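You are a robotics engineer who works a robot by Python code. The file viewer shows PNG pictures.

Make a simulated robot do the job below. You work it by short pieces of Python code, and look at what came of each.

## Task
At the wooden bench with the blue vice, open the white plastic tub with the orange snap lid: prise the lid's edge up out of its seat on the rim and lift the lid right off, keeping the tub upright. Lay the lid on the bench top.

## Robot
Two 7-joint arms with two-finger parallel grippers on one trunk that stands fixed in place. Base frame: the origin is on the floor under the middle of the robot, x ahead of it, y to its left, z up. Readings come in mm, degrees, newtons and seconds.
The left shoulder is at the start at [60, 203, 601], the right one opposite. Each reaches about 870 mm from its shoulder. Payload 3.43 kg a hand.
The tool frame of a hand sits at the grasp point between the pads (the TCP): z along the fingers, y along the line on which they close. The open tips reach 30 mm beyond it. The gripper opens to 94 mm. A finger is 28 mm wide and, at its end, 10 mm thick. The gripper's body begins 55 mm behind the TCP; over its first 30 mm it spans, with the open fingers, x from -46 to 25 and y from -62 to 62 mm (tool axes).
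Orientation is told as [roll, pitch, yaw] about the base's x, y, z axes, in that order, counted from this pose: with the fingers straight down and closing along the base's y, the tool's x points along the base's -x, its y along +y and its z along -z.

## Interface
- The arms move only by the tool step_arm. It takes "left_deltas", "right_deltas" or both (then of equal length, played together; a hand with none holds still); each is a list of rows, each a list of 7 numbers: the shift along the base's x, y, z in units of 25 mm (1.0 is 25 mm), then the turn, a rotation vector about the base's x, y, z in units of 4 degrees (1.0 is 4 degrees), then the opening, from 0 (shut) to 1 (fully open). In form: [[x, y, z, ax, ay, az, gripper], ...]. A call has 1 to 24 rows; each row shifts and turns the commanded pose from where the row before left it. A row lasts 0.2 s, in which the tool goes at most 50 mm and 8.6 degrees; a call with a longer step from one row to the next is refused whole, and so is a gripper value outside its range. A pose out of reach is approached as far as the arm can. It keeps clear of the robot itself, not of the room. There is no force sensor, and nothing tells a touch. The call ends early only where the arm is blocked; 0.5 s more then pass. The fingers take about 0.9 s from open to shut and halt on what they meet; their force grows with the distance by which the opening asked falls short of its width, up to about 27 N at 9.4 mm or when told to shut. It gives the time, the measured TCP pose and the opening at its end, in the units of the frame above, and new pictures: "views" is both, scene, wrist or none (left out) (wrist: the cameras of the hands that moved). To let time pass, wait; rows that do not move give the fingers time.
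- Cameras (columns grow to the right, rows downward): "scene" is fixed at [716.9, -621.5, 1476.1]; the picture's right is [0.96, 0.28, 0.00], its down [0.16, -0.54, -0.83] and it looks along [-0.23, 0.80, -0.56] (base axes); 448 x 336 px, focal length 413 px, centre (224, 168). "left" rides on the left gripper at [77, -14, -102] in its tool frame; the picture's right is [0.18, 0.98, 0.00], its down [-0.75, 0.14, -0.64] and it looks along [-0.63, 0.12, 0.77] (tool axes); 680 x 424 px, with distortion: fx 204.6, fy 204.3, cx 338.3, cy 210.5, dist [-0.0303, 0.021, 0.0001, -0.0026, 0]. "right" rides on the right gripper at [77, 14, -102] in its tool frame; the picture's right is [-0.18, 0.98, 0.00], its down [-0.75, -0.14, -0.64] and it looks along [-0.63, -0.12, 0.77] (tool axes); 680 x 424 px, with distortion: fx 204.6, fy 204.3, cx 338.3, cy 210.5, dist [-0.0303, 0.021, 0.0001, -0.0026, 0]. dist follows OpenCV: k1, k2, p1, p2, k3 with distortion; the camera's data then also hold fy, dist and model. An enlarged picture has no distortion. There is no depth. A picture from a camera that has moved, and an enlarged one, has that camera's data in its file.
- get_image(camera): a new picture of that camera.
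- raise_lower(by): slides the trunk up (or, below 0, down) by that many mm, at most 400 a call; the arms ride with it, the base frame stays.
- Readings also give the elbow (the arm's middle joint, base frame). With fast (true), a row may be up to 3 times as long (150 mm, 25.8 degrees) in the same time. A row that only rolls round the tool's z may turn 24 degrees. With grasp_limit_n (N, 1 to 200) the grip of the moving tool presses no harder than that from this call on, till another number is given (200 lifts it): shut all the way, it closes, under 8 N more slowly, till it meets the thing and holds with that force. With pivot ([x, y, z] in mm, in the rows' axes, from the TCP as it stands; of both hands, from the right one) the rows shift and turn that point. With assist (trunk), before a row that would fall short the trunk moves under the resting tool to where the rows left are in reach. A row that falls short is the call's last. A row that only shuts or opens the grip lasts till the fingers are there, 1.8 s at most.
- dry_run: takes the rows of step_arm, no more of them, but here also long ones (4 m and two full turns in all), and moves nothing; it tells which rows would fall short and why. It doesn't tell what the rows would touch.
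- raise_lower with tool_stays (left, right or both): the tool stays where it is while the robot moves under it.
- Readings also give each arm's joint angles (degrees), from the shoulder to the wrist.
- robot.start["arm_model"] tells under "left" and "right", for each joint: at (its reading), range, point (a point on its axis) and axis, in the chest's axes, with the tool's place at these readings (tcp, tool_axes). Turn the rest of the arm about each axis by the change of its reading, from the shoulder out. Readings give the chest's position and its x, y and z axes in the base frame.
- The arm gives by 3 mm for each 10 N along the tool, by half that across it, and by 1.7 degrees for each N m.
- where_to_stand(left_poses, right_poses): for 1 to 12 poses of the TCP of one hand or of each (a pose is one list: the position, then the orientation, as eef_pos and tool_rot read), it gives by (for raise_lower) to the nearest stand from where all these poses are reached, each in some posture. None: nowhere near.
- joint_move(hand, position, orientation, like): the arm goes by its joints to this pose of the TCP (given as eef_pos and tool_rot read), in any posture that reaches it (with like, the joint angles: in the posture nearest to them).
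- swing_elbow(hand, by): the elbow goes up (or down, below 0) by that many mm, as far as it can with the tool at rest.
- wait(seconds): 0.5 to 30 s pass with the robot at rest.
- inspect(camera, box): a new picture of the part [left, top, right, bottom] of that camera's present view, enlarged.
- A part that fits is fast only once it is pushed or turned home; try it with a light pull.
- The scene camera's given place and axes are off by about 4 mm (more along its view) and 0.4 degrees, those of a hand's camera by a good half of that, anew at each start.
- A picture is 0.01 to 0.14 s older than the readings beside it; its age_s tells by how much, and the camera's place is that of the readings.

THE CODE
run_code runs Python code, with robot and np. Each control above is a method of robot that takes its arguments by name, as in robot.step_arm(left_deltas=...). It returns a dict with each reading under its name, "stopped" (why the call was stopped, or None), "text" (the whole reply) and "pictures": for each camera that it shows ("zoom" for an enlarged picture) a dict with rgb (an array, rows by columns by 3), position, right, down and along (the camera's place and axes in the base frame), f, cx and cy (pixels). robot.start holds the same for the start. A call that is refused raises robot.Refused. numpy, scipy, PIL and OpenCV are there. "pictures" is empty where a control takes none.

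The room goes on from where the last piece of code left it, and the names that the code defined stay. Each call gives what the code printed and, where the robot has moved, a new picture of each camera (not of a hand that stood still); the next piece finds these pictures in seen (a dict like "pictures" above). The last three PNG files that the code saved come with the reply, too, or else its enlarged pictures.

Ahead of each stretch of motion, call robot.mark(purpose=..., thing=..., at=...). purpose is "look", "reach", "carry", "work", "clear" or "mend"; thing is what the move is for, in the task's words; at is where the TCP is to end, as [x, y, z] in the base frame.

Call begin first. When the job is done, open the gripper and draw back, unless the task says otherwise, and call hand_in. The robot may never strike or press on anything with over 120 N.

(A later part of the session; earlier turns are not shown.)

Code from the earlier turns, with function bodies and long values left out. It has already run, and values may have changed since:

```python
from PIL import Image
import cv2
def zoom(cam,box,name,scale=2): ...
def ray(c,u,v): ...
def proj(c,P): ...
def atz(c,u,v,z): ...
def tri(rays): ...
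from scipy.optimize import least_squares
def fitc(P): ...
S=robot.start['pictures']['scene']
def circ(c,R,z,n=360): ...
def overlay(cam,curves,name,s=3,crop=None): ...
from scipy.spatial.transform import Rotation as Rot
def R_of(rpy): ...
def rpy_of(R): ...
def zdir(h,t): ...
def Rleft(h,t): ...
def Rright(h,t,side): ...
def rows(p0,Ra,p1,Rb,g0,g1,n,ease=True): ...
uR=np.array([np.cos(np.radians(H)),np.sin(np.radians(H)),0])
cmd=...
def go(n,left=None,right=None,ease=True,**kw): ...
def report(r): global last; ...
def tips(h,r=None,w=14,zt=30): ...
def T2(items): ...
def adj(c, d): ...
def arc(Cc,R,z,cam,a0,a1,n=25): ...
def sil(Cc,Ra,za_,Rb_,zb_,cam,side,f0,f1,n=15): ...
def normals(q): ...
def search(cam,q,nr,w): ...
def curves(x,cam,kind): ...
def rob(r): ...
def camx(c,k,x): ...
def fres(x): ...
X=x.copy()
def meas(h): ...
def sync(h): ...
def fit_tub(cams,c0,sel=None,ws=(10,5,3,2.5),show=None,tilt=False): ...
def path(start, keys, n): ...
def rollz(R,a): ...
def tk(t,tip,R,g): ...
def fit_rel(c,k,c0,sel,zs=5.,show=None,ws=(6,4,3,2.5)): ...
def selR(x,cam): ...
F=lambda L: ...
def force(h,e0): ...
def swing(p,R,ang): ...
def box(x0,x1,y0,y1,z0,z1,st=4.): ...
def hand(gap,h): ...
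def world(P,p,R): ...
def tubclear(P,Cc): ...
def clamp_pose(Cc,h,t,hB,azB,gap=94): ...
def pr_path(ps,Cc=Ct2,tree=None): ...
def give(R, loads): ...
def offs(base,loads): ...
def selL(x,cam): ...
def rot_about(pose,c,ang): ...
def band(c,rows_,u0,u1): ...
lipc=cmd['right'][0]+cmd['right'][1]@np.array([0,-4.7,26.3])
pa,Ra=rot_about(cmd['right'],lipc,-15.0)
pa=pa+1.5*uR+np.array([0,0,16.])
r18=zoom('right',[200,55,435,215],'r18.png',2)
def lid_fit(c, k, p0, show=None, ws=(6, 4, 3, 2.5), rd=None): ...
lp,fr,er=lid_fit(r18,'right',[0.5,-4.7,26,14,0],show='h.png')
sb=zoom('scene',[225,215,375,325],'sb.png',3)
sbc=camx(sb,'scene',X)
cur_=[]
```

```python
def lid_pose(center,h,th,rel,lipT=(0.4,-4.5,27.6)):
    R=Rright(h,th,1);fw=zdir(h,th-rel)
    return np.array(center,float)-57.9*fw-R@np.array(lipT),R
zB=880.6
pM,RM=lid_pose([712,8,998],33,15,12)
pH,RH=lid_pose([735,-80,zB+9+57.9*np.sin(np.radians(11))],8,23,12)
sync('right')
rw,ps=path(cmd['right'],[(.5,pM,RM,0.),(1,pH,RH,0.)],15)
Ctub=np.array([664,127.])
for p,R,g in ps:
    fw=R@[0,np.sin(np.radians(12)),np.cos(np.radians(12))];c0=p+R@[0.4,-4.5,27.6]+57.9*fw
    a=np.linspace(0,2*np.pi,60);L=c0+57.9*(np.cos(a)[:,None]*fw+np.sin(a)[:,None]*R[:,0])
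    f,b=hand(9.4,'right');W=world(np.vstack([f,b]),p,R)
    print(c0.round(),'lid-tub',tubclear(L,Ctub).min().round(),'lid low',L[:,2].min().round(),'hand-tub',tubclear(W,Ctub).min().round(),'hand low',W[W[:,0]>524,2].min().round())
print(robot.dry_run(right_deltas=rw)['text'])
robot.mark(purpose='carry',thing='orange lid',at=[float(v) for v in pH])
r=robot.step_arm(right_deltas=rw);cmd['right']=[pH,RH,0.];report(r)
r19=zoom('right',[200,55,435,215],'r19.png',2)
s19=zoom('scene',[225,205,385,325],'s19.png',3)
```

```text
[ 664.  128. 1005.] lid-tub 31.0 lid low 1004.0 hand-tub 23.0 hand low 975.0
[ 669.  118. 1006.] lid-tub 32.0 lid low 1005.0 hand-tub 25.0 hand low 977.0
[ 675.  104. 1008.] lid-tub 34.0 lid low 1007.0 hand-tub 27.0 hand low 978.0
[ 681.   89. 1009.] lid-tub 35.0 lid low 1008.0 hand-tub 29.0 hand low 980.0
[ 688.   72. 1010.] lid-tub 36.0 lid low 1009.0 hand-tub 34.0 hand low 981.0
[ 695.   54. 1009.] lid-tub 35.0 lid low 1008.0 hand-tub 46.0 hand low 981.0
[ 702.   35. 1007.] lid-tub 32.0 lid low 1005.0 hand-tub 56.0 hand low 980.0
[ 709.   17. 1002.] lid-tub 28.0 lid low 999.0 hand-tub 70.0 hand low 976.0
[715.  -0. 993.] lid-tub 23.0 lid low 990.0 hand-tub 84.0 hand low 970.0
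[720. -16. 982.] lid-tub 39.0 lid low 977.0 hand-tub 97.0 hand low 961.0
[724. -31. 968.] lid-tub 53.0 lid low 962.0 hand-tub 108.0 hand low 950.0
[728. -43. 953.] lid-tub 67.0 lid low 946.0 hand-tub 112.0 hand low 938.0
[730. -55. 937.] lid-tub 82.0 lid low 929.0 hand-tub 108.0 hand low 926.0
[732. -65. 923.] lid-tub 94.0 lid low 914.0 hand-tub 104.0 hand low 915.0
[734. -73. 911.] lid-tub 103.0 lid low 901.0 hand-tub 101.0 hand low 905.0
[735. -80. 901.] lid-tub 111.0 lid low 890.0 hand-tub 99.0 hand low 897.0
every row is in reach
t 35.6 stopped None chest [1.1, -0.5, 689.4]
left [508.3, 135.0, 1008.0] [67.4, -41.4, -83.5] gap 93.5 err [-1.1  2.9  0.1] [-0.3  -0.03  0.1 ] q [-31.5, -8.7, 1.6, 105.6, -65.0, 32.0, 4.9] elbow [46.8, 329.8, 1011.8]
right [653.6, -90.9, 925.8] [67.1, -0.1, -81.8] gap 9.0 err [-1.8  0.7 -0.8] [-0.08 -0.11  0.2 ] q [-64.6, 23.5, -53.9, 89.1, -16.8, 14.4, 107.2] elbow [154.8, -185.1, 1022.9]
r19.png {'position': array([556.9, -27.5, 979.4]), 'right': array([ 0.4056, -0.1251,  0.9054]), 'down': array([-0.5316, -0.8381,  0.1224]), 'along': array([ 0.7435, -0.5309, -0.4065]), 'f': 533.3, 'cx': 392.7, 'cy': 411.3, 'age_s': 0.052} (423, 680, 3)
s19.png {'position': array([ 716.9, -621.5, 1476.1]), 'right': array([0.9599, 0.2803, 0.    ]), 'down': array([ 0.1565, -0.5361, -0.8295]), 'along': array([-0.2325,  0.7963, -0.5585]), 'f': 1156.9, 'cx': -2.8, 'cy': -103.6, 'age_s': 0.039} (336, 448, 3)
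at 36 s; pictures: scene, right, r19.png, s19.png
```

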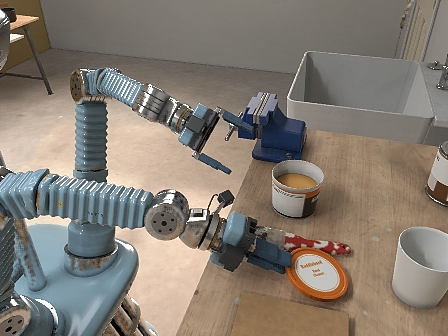

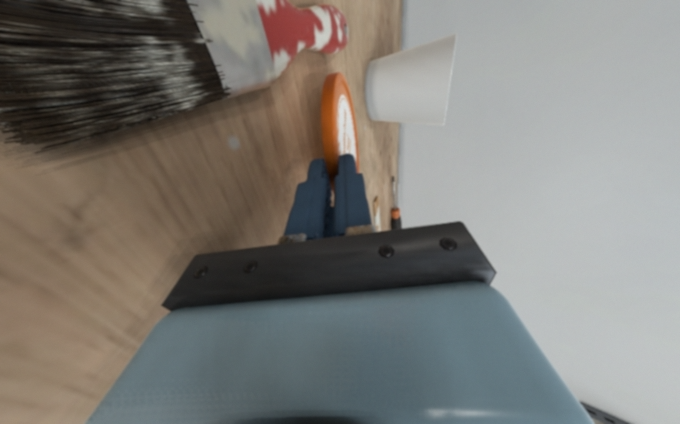

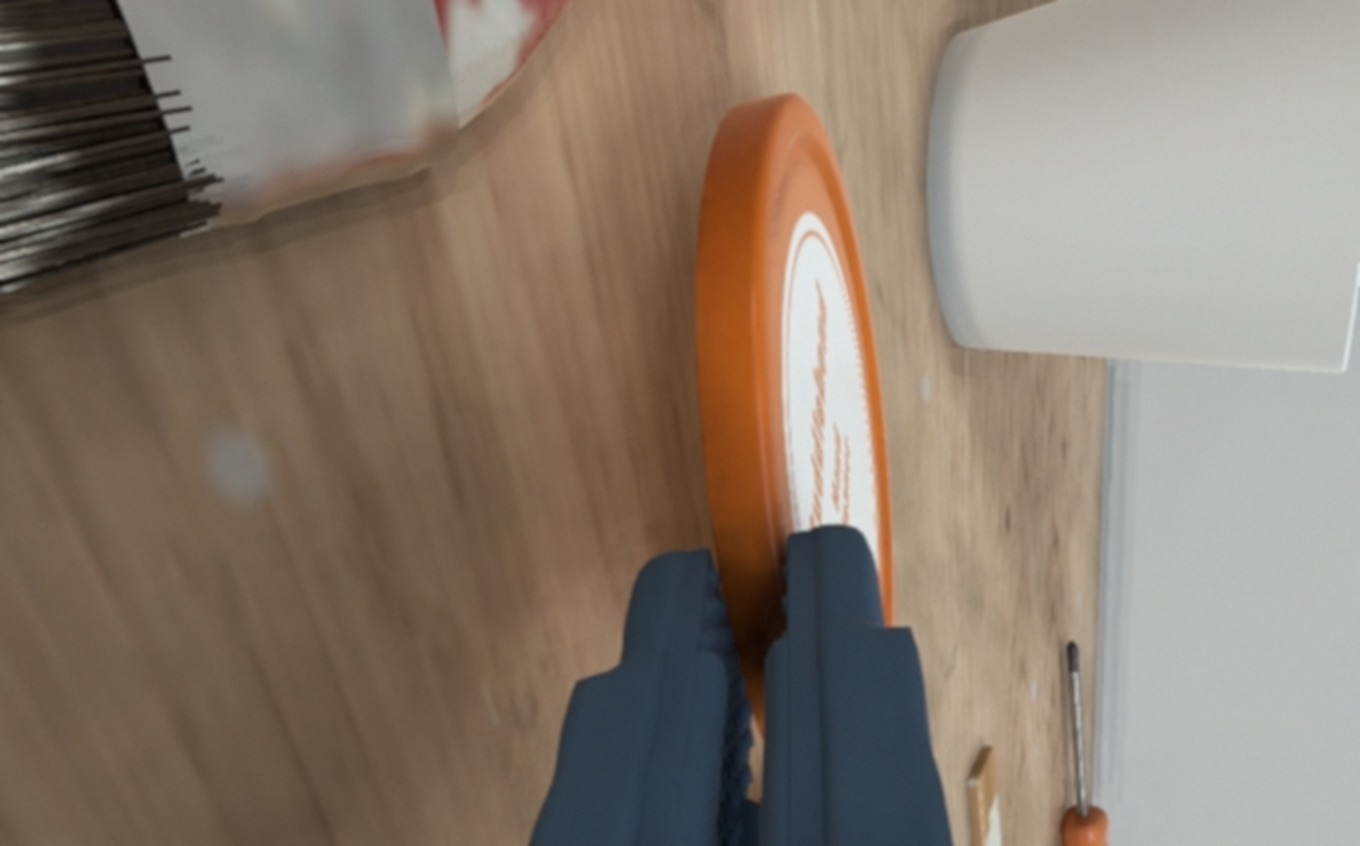

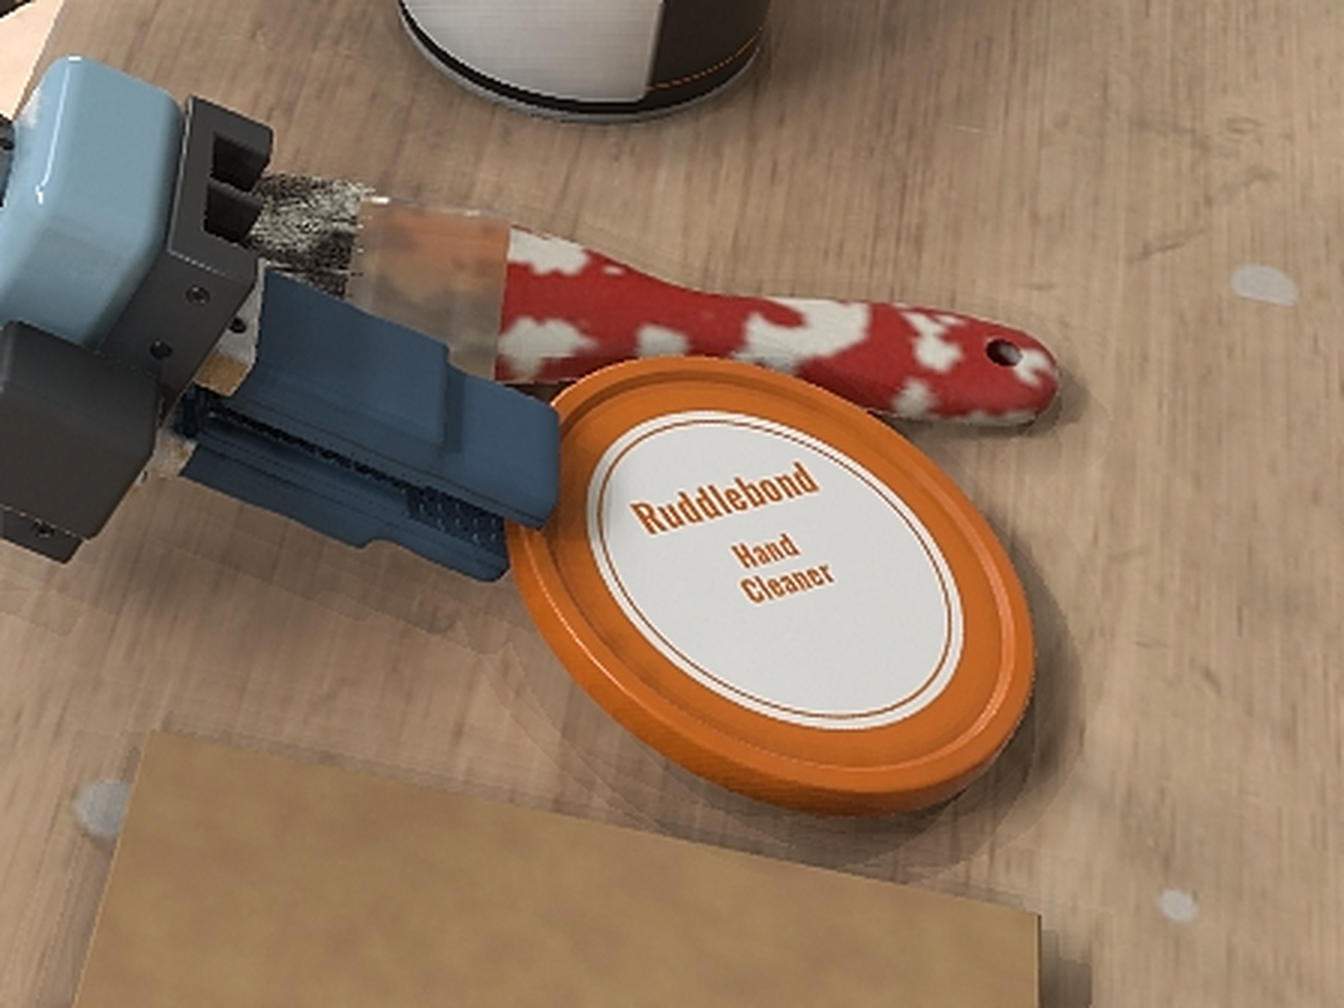

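```python
lp,fr,er=lid_fit(r19,'right',[0.4,-4.3,27.5,8.5,0],show='h.png');print(lp.round(2),[np.round(v,3) for v in fr],er)
c0,fw,lf,up=fr;print('far',c0+57.9*fw,'near',c0-57.9*fw)
# paint spot on the bench: scene (sb, 3x) and right camera
print('spot',tri([ray(sbc,(365+.5)/3-.5,(399+.5)/3-.5),ray(camx(r19,'right',X),(240+.5)/2-.5,(467+.5)/2-.5)]))
print('spot on plane',atz(sbc,121.3,132.7,880.3),atz(camx(r19,'right',X),119.75,233.25,880.3))
a=np.linspace(0,2*np.pi,700)[:,None]
overlay(camx(s19,'scene',X),[(c0+57.9*(np.cos(a)*fw+np.sin(a)*lf),(0,255,0)),(c0+7.35*up+42.1*(np.cos(a)*fw+np.sin(a)*lf),(0,0,255))],'o.png',3)
```

```text
[-0.61 -3.68 28.94  9.36  0.12] [array([734.197, -80.663, 897.313]), array([ 0.962,  0.138, -0.234]), array([-0.142,  0.99 ,  0.   ]), array([0.232, 0.033, 0.972])] 0.31099342472456726
far [789.91752704 -72.67727927 883.7526494 ] near [678.47689512 -88.64809484 910.87383312]
spot (array([635.12626587, -50.32178543, 879.99543388]), [np.float64(0.9744735667909291), np.float64(0.9744735667909795)])
spot on plane [634.52266133 -51.59289173 880.3       ] [635.90715733 -49.80177652 880.3       ]
at 36 s; pictures: h.png, o.png
```

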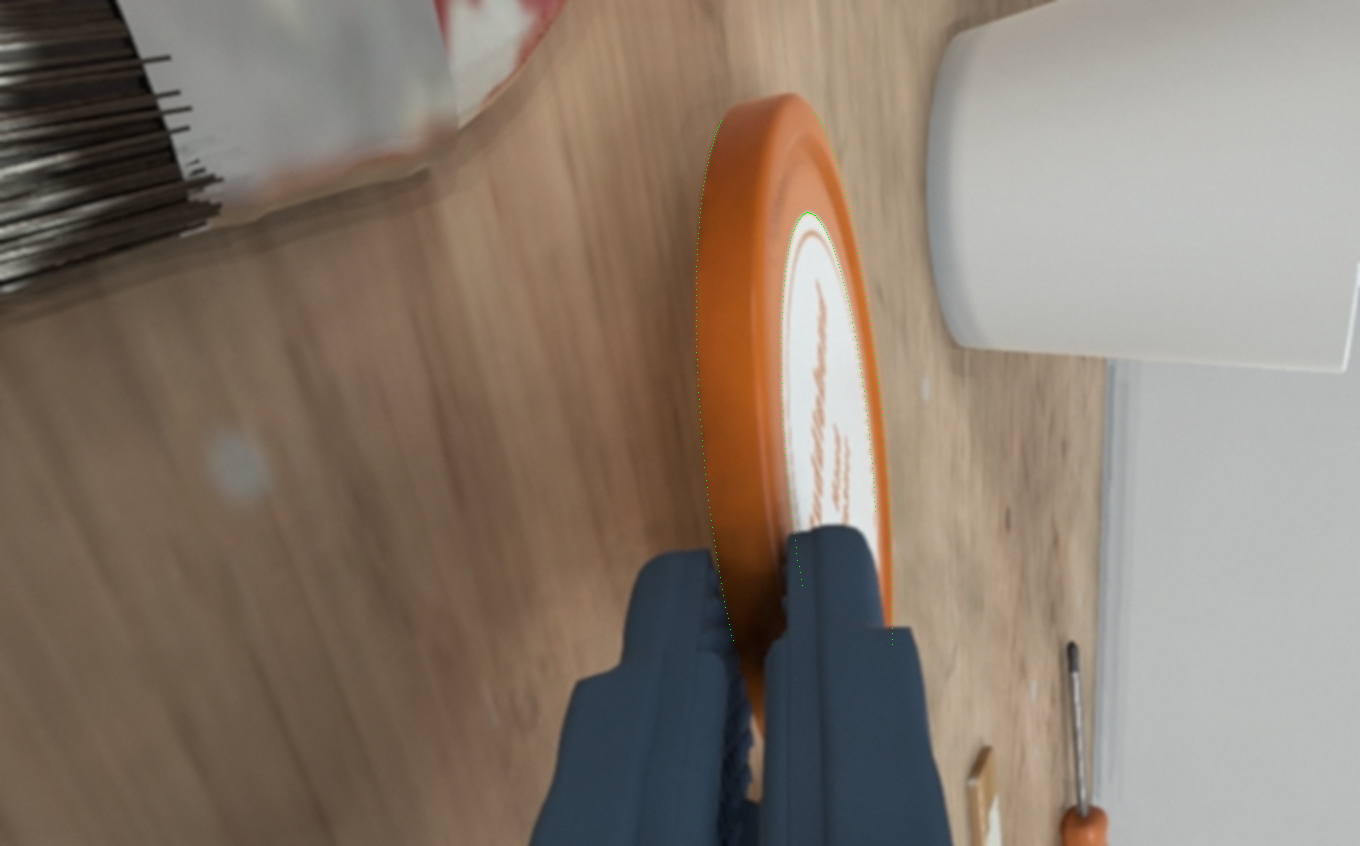

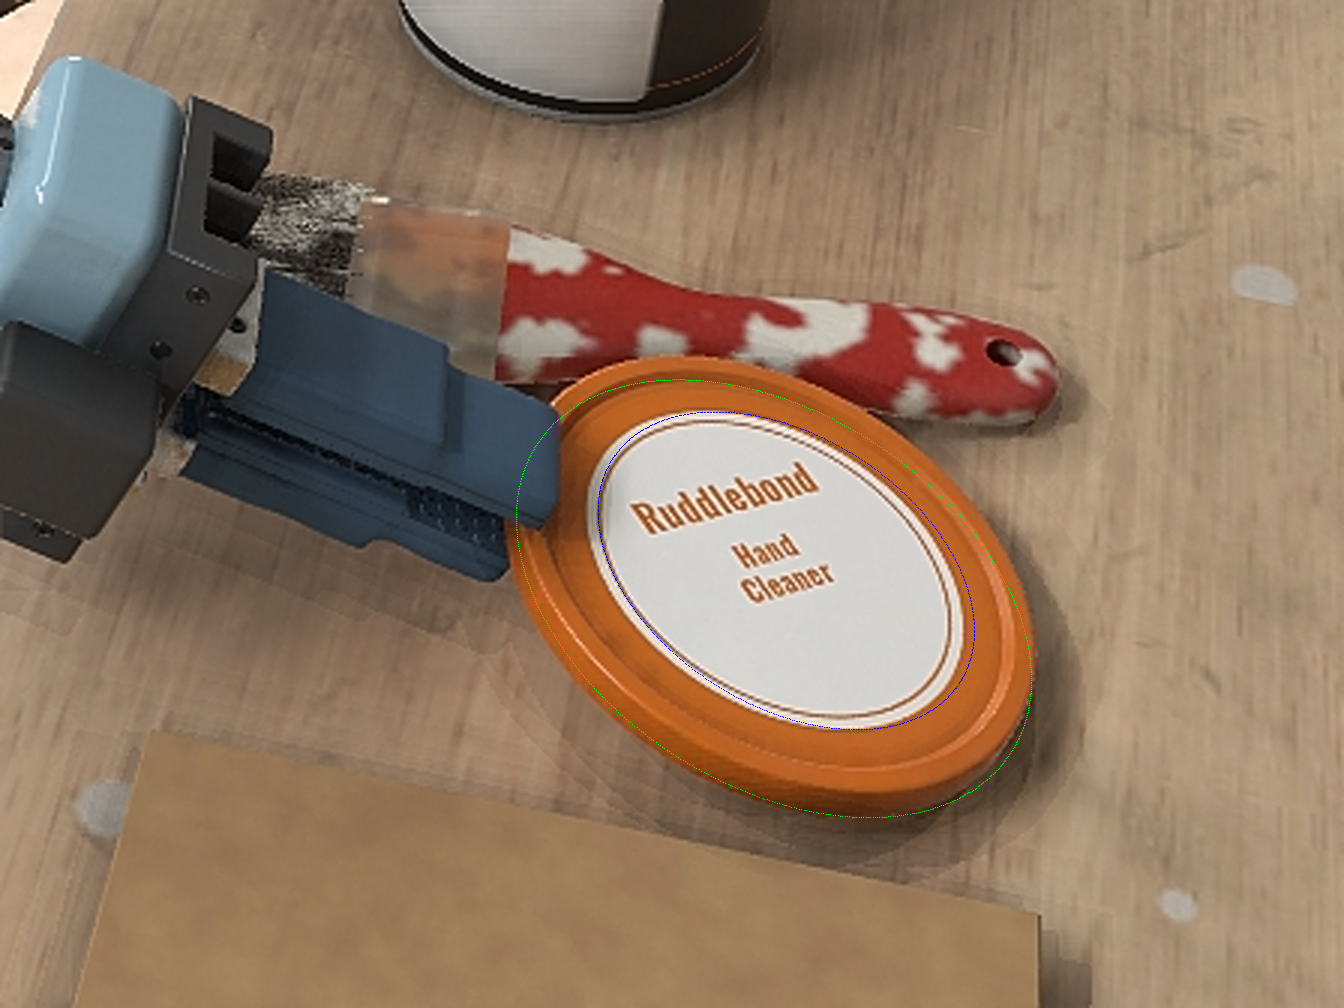

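```python
pt,Rt=meas('right');eoff=pt-cmd['right'][0]
hd=np.array([np.cos(np.radians(8)),np.sin(np.radians(8)),0])
Q0=pt+Rt@np.array([0,-4.5,27.3]);print(Q0)
def qpose(Q,th,g):
    R=Rright(8,th,1);return Q-R@np.array([0,-g/2,27.3])-eoff,R
pa=cmd['right'][0]+[0,0,-6.5];Ra=cmd['right'][1]
Q1=np.r_[Q0[:2]-0.5*hd[:2],892.2]
pb,Rb=qpose(Q1,34,20)
rw=rows(cmd['right'][0],Ra,pa,Ra,0,0,3)+[[0]*6+[15/94]]+rows(pa,Ra,pb,Rb,15/94,20/94,5)
print(pb,robot.dry_run(right_deltas=F(rw))['text'])
f,b=hand(20,'right');W=world(np.vstack([f,b]),pb+eoff,Rb);print('lowest',W[W[:,0]>524,2].min())
robot.mark(purpose='carry',thing='orange lid',at=[float(v) for v in pb+eoff])
r=robot.step_arm(right_deltas=F(rw));cmd['right']=[pb,Rb,20/94];report(r)
r20=zoom('right',[200,55,435,215],'r20.png',2)
s20=zoom('scene',[225,205,385,325],'s20.png',3)
```

```text
[676.76177153 -87.58837972 911.03160433]
[661.14675548 -90.72688209 916.57847464] every row is in reach
lowest 882.3998034350786
t 38.2 stopped None chest [1.1, -0.5, 689.4]
left [508.3, 135.0, 1008.0] [67.4, -41.4, -83.5] gap 93.5 err [-1.1  2.9  0.1] [-0.3  -0.03  0.1 ] q [-31.5, -8.8, 1.6, 105.6, -65.0, 32.0, 4.9] elbow [46.8, 329.8, 1011.8]
right [658.8, -89.5, 916.4] [56.0, -0.3, -81.7] gap 20.4 err [-2.3  1.2 -0.2] [-0.3  -0.04  0.3 ] q [-55.0, 25.6, -44.0, 78.8, -10.7, 31.3, 100.1] elbow [179.0, -183.5, 1015.3]
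r20.png {'position': array([574.2, -24.3, 984.8]), 'right': array([ 0.5694, -0.0996,  0.816 ]), 'down': array([-0.4982, -0.8313,  0.2462]), 'along': array([ 0.6538, -0.5467, -0.523 ]), 'f': 533.3, 'cx': 392.7, 'cy': 411.3, 'age_s': 0.043} (423, 680, 3)
s20.png {'position': array([ 716.9, -621.5, 1476.1]), 'right': array([0.9599, 0.2803, 0.    ]), 'down': array([ 0.1565, -0.5361, -0.8295]), 'along': array([-0.2325,  0.7963, -0.5585]), 'f': 1156.9, 'cx': -2.8, 'cy': -103.6, 'age_s': 0.03} (336, 448, 3)
at 38 s; pictures: scene, right, r20.png, s20.png
```

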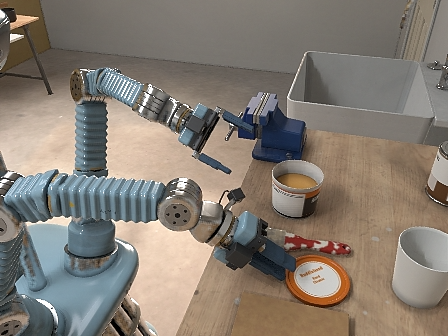

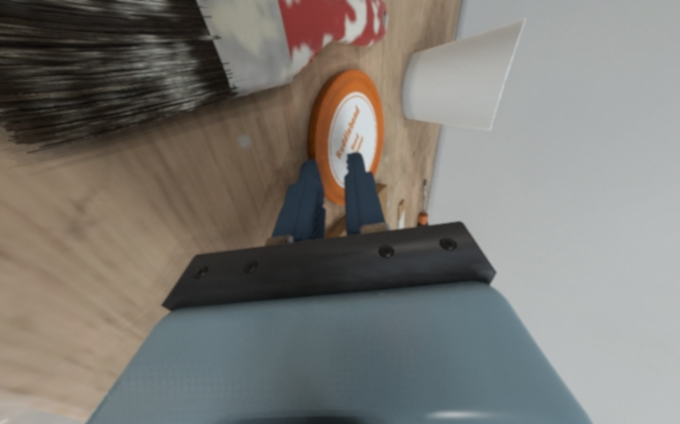

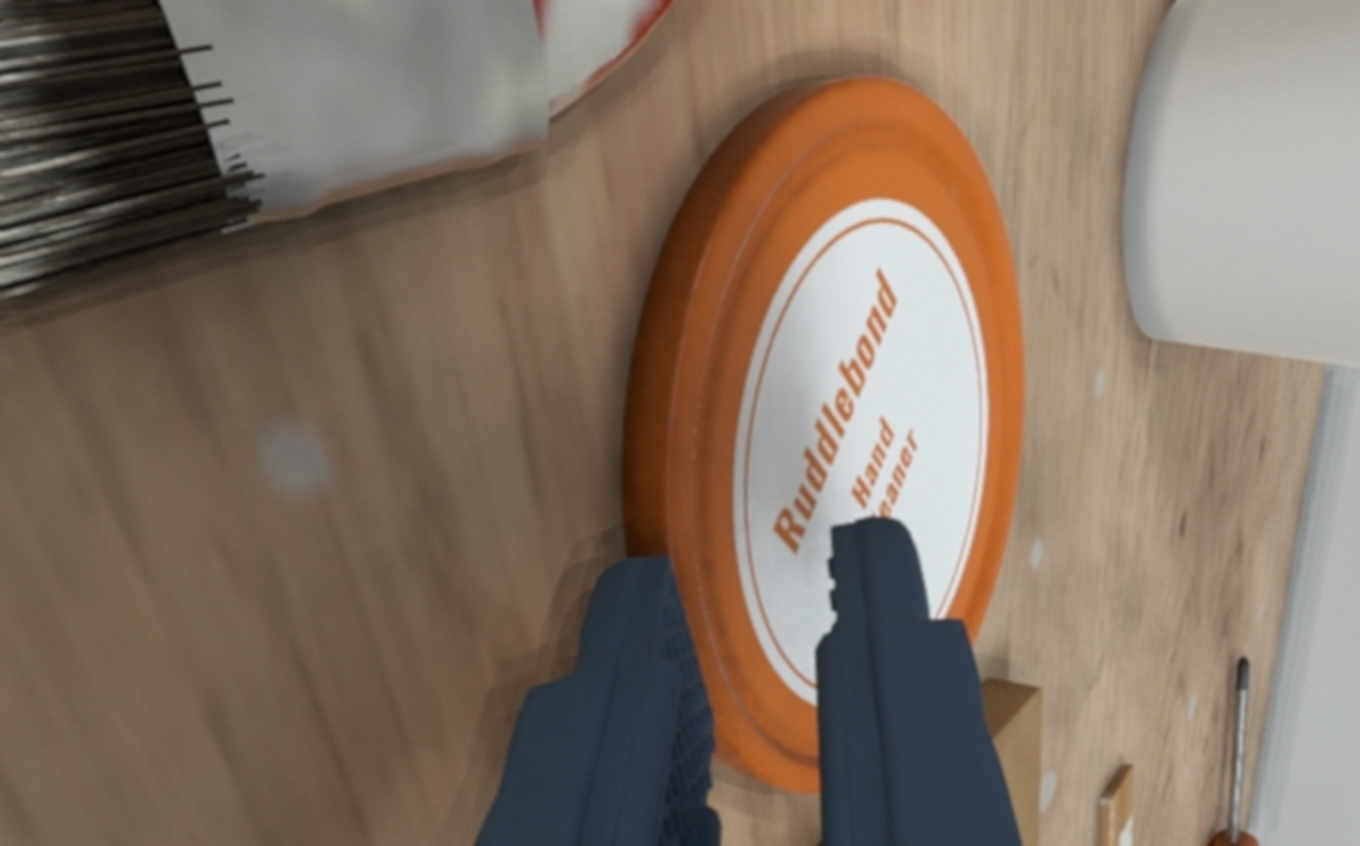

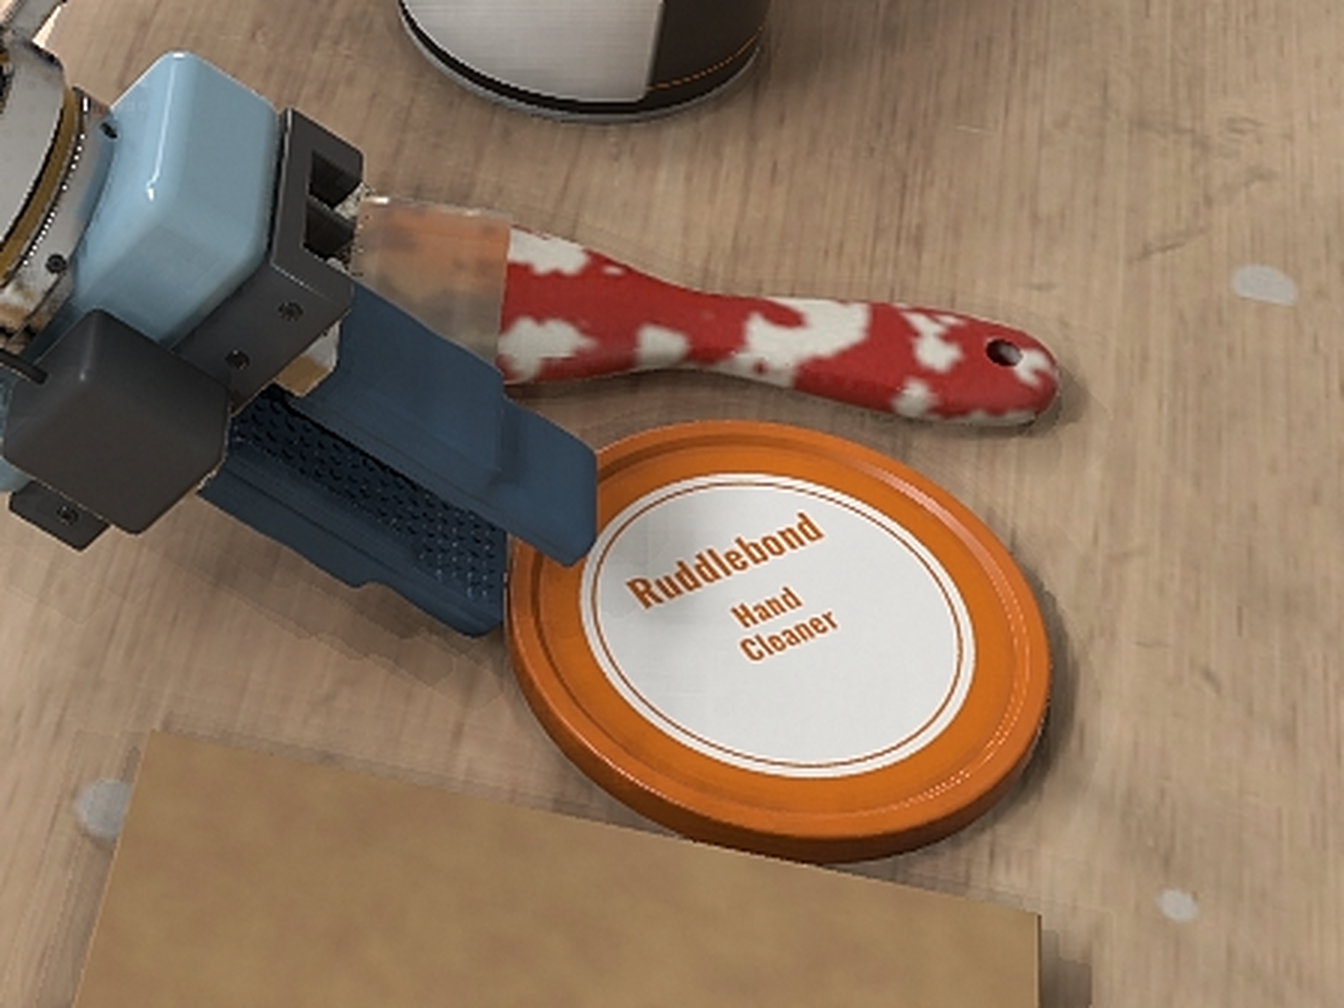

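```python
p,R,g=cmd['right']
pe=p-150*R[:,2]+np.array([0,0,5.])
rw=rows(p,R,pe,R,g,g,8)
for q,gg in zip(rw,(g,g,.3,.5,.7,.9,1,1)): q[6]=gg
print(pe,robot.dry_run(right_deltas=F(rw))['text'])
robot.mark(purpose='clear',thing='orange lid',at=[float(v) for v in pe])
r=robot.step_arm(right_deltas=F(rw));cmd['right']=[pe,R,1.];report(r)
s21=zoom('scene',[215,135,400,330],'s21.png',3)
s22=zoom('scene',[280,245,360,315],'s22.png',2)
sc=camx(s22,'scene',X)
big=s22['rgb'];hsv=cv2.cvtColor(big,cv2.COLOR_RGB2HSV)
wh=cv2.morphologyEx(((hsv[...,1]<60)&(hsv[...,2]>170)).astype(np.uint8),cv2.MORPH_CLOSE,np.ones((5,5)))
cs,_=cv2.findContours(wh,cv2.RETR_EXTERNAL,cv2.CHAIN_APPROX_NONE);hull=cv2.convexHull(max(cs,key=cv2.contourArea))[:,0,:]
cc,Rr,e_=fitc(np.array([atz(sc,u,v,880.3+7.35) for u,v in hull]));print('lid disc as if flat on bench',cc.round(1),round(Rr,1),e_.std().round(2))
Image.fromarray(np.hstack([S['rgb'],robot.get_image(camera='scene')['pictures']['scene']['rgb']])).resize((1344,504),Image.LANCZOS).save('cmp.png')
```

```text
[ 538.00134009 -108.03384155 1005.45741016] every row is in reach
t 40.3 stopped None chest [0.9, -0.6, 689.4]
left [508.4, 134.8, 1007.9] [67.4, -41.4, -83.5] gap 93.5 err [-1.   2.7  0. ] [-0.3  -0.03  0.1 ] q [-31.5, -8.7, 1.5, 105.6, -65.0, 32.0, 4.9] elbow [46.8, 329.8, 1011.8]
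right [537.4, -107.0, 1005.9] [56.1, -0.2, -81.8] gap 93.8 err [-0.6  1.   0.4] [-0.18 -0.13  0.2 ] q [-84.2, 5.9, -54.2, 85.6, -35.4, 48.6, 116.8] elbow [93.9, -268.2, 1028.8]
s21.png {'position': array([ 716.9, -621.5, 1476.1]), 'right': array([0.9599, 0.2803, 0.    ]), 'down': array([ 0.1565, -0.5361, -0.8295]), 'along': array([-0.2325,  0.7963, -0.5585]), 'f': 712.0, 'cx': 80.1, 'cy': 56.9, 'age_s': 0.04} (336, 448, 3)
s22.png {'position': array([ 716.9, -621.5, 1476.1]), 'right': array([0.9599, 0.2803, 0.    ]), 'down': array([ 0.1565, -0.5361, -0.8295]), 'along': array([-0.2325,  0.7963, -0.5585]), 'f': 1983.3, 'cx': -236.8, 'cy': -369.6, 'age_s': 0.04} (336, 448, 3)
lid disc as if flat on bench [736. -81.] 41.9 0.04
at 40 s; pictures: scene, right, s21.png, s22.png, cmp.png
```

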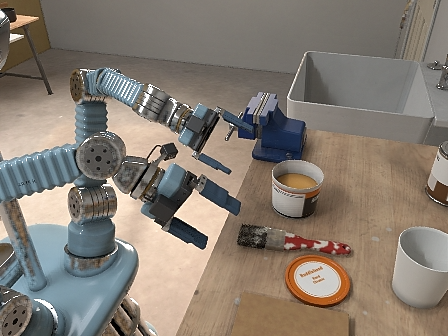

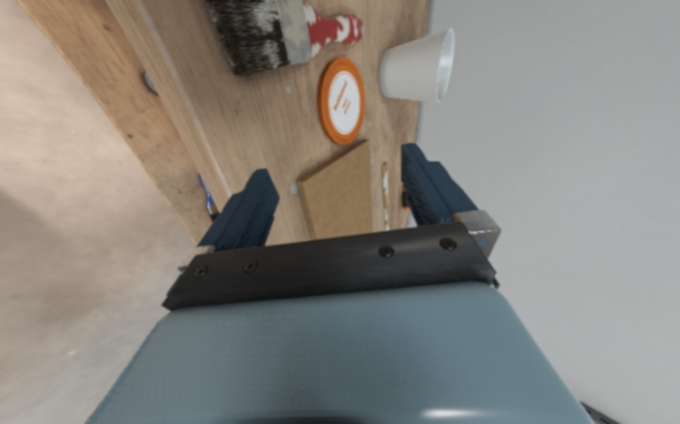

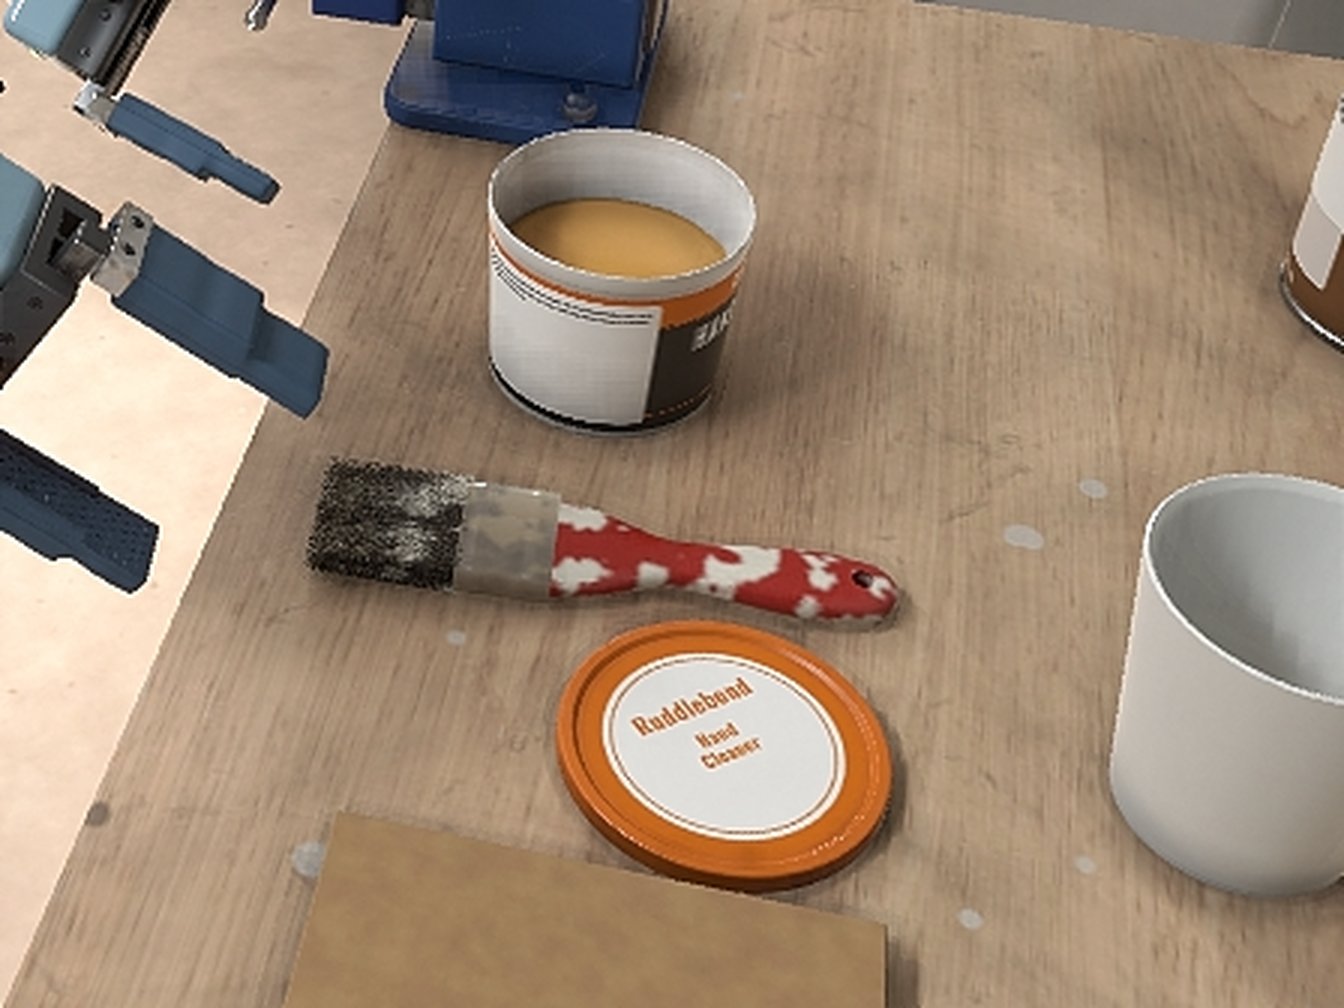

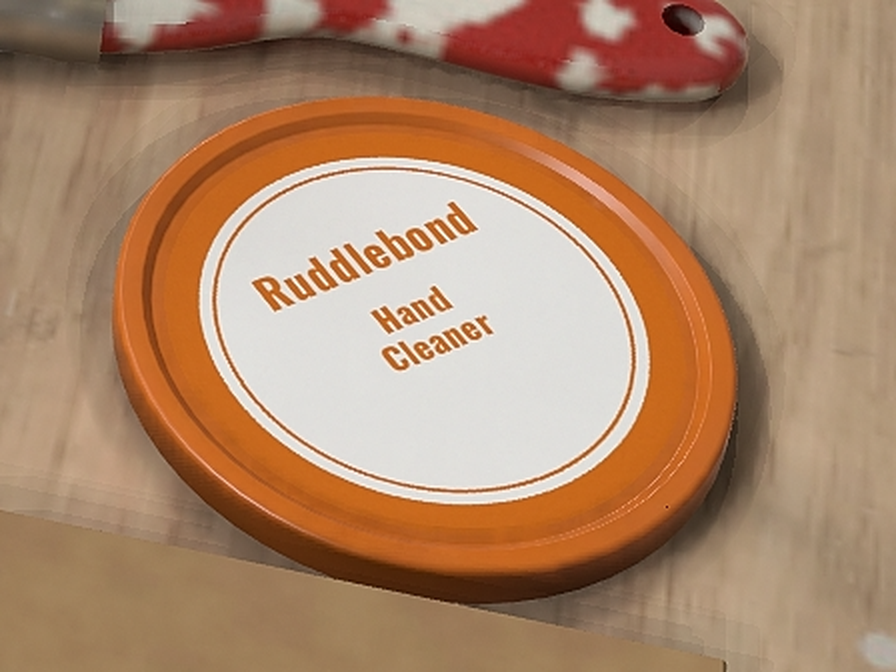

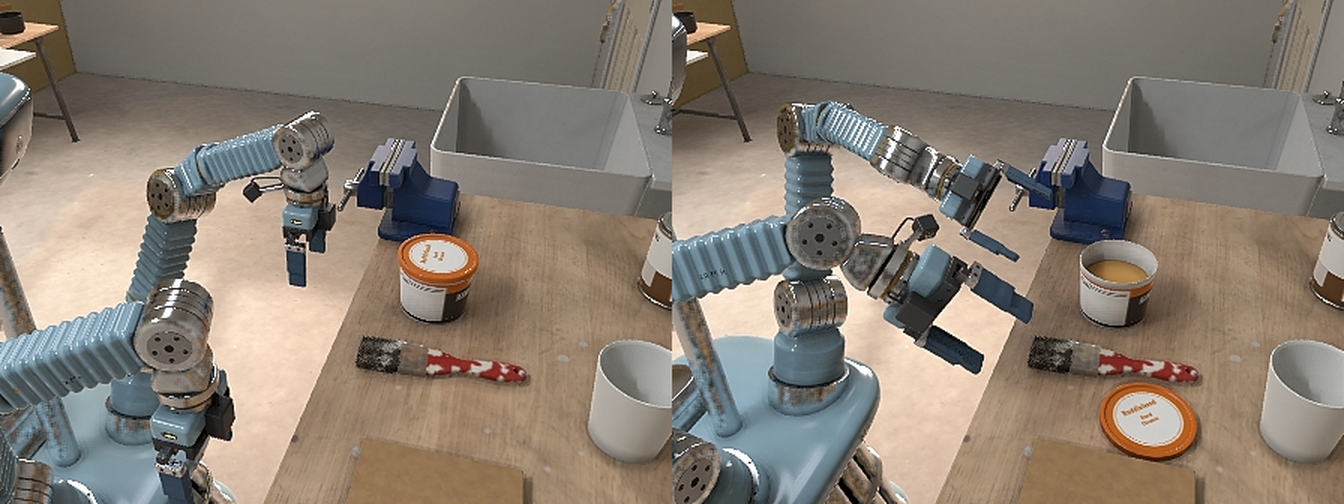

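Request:
hand_in()

```text
Handed in.
```

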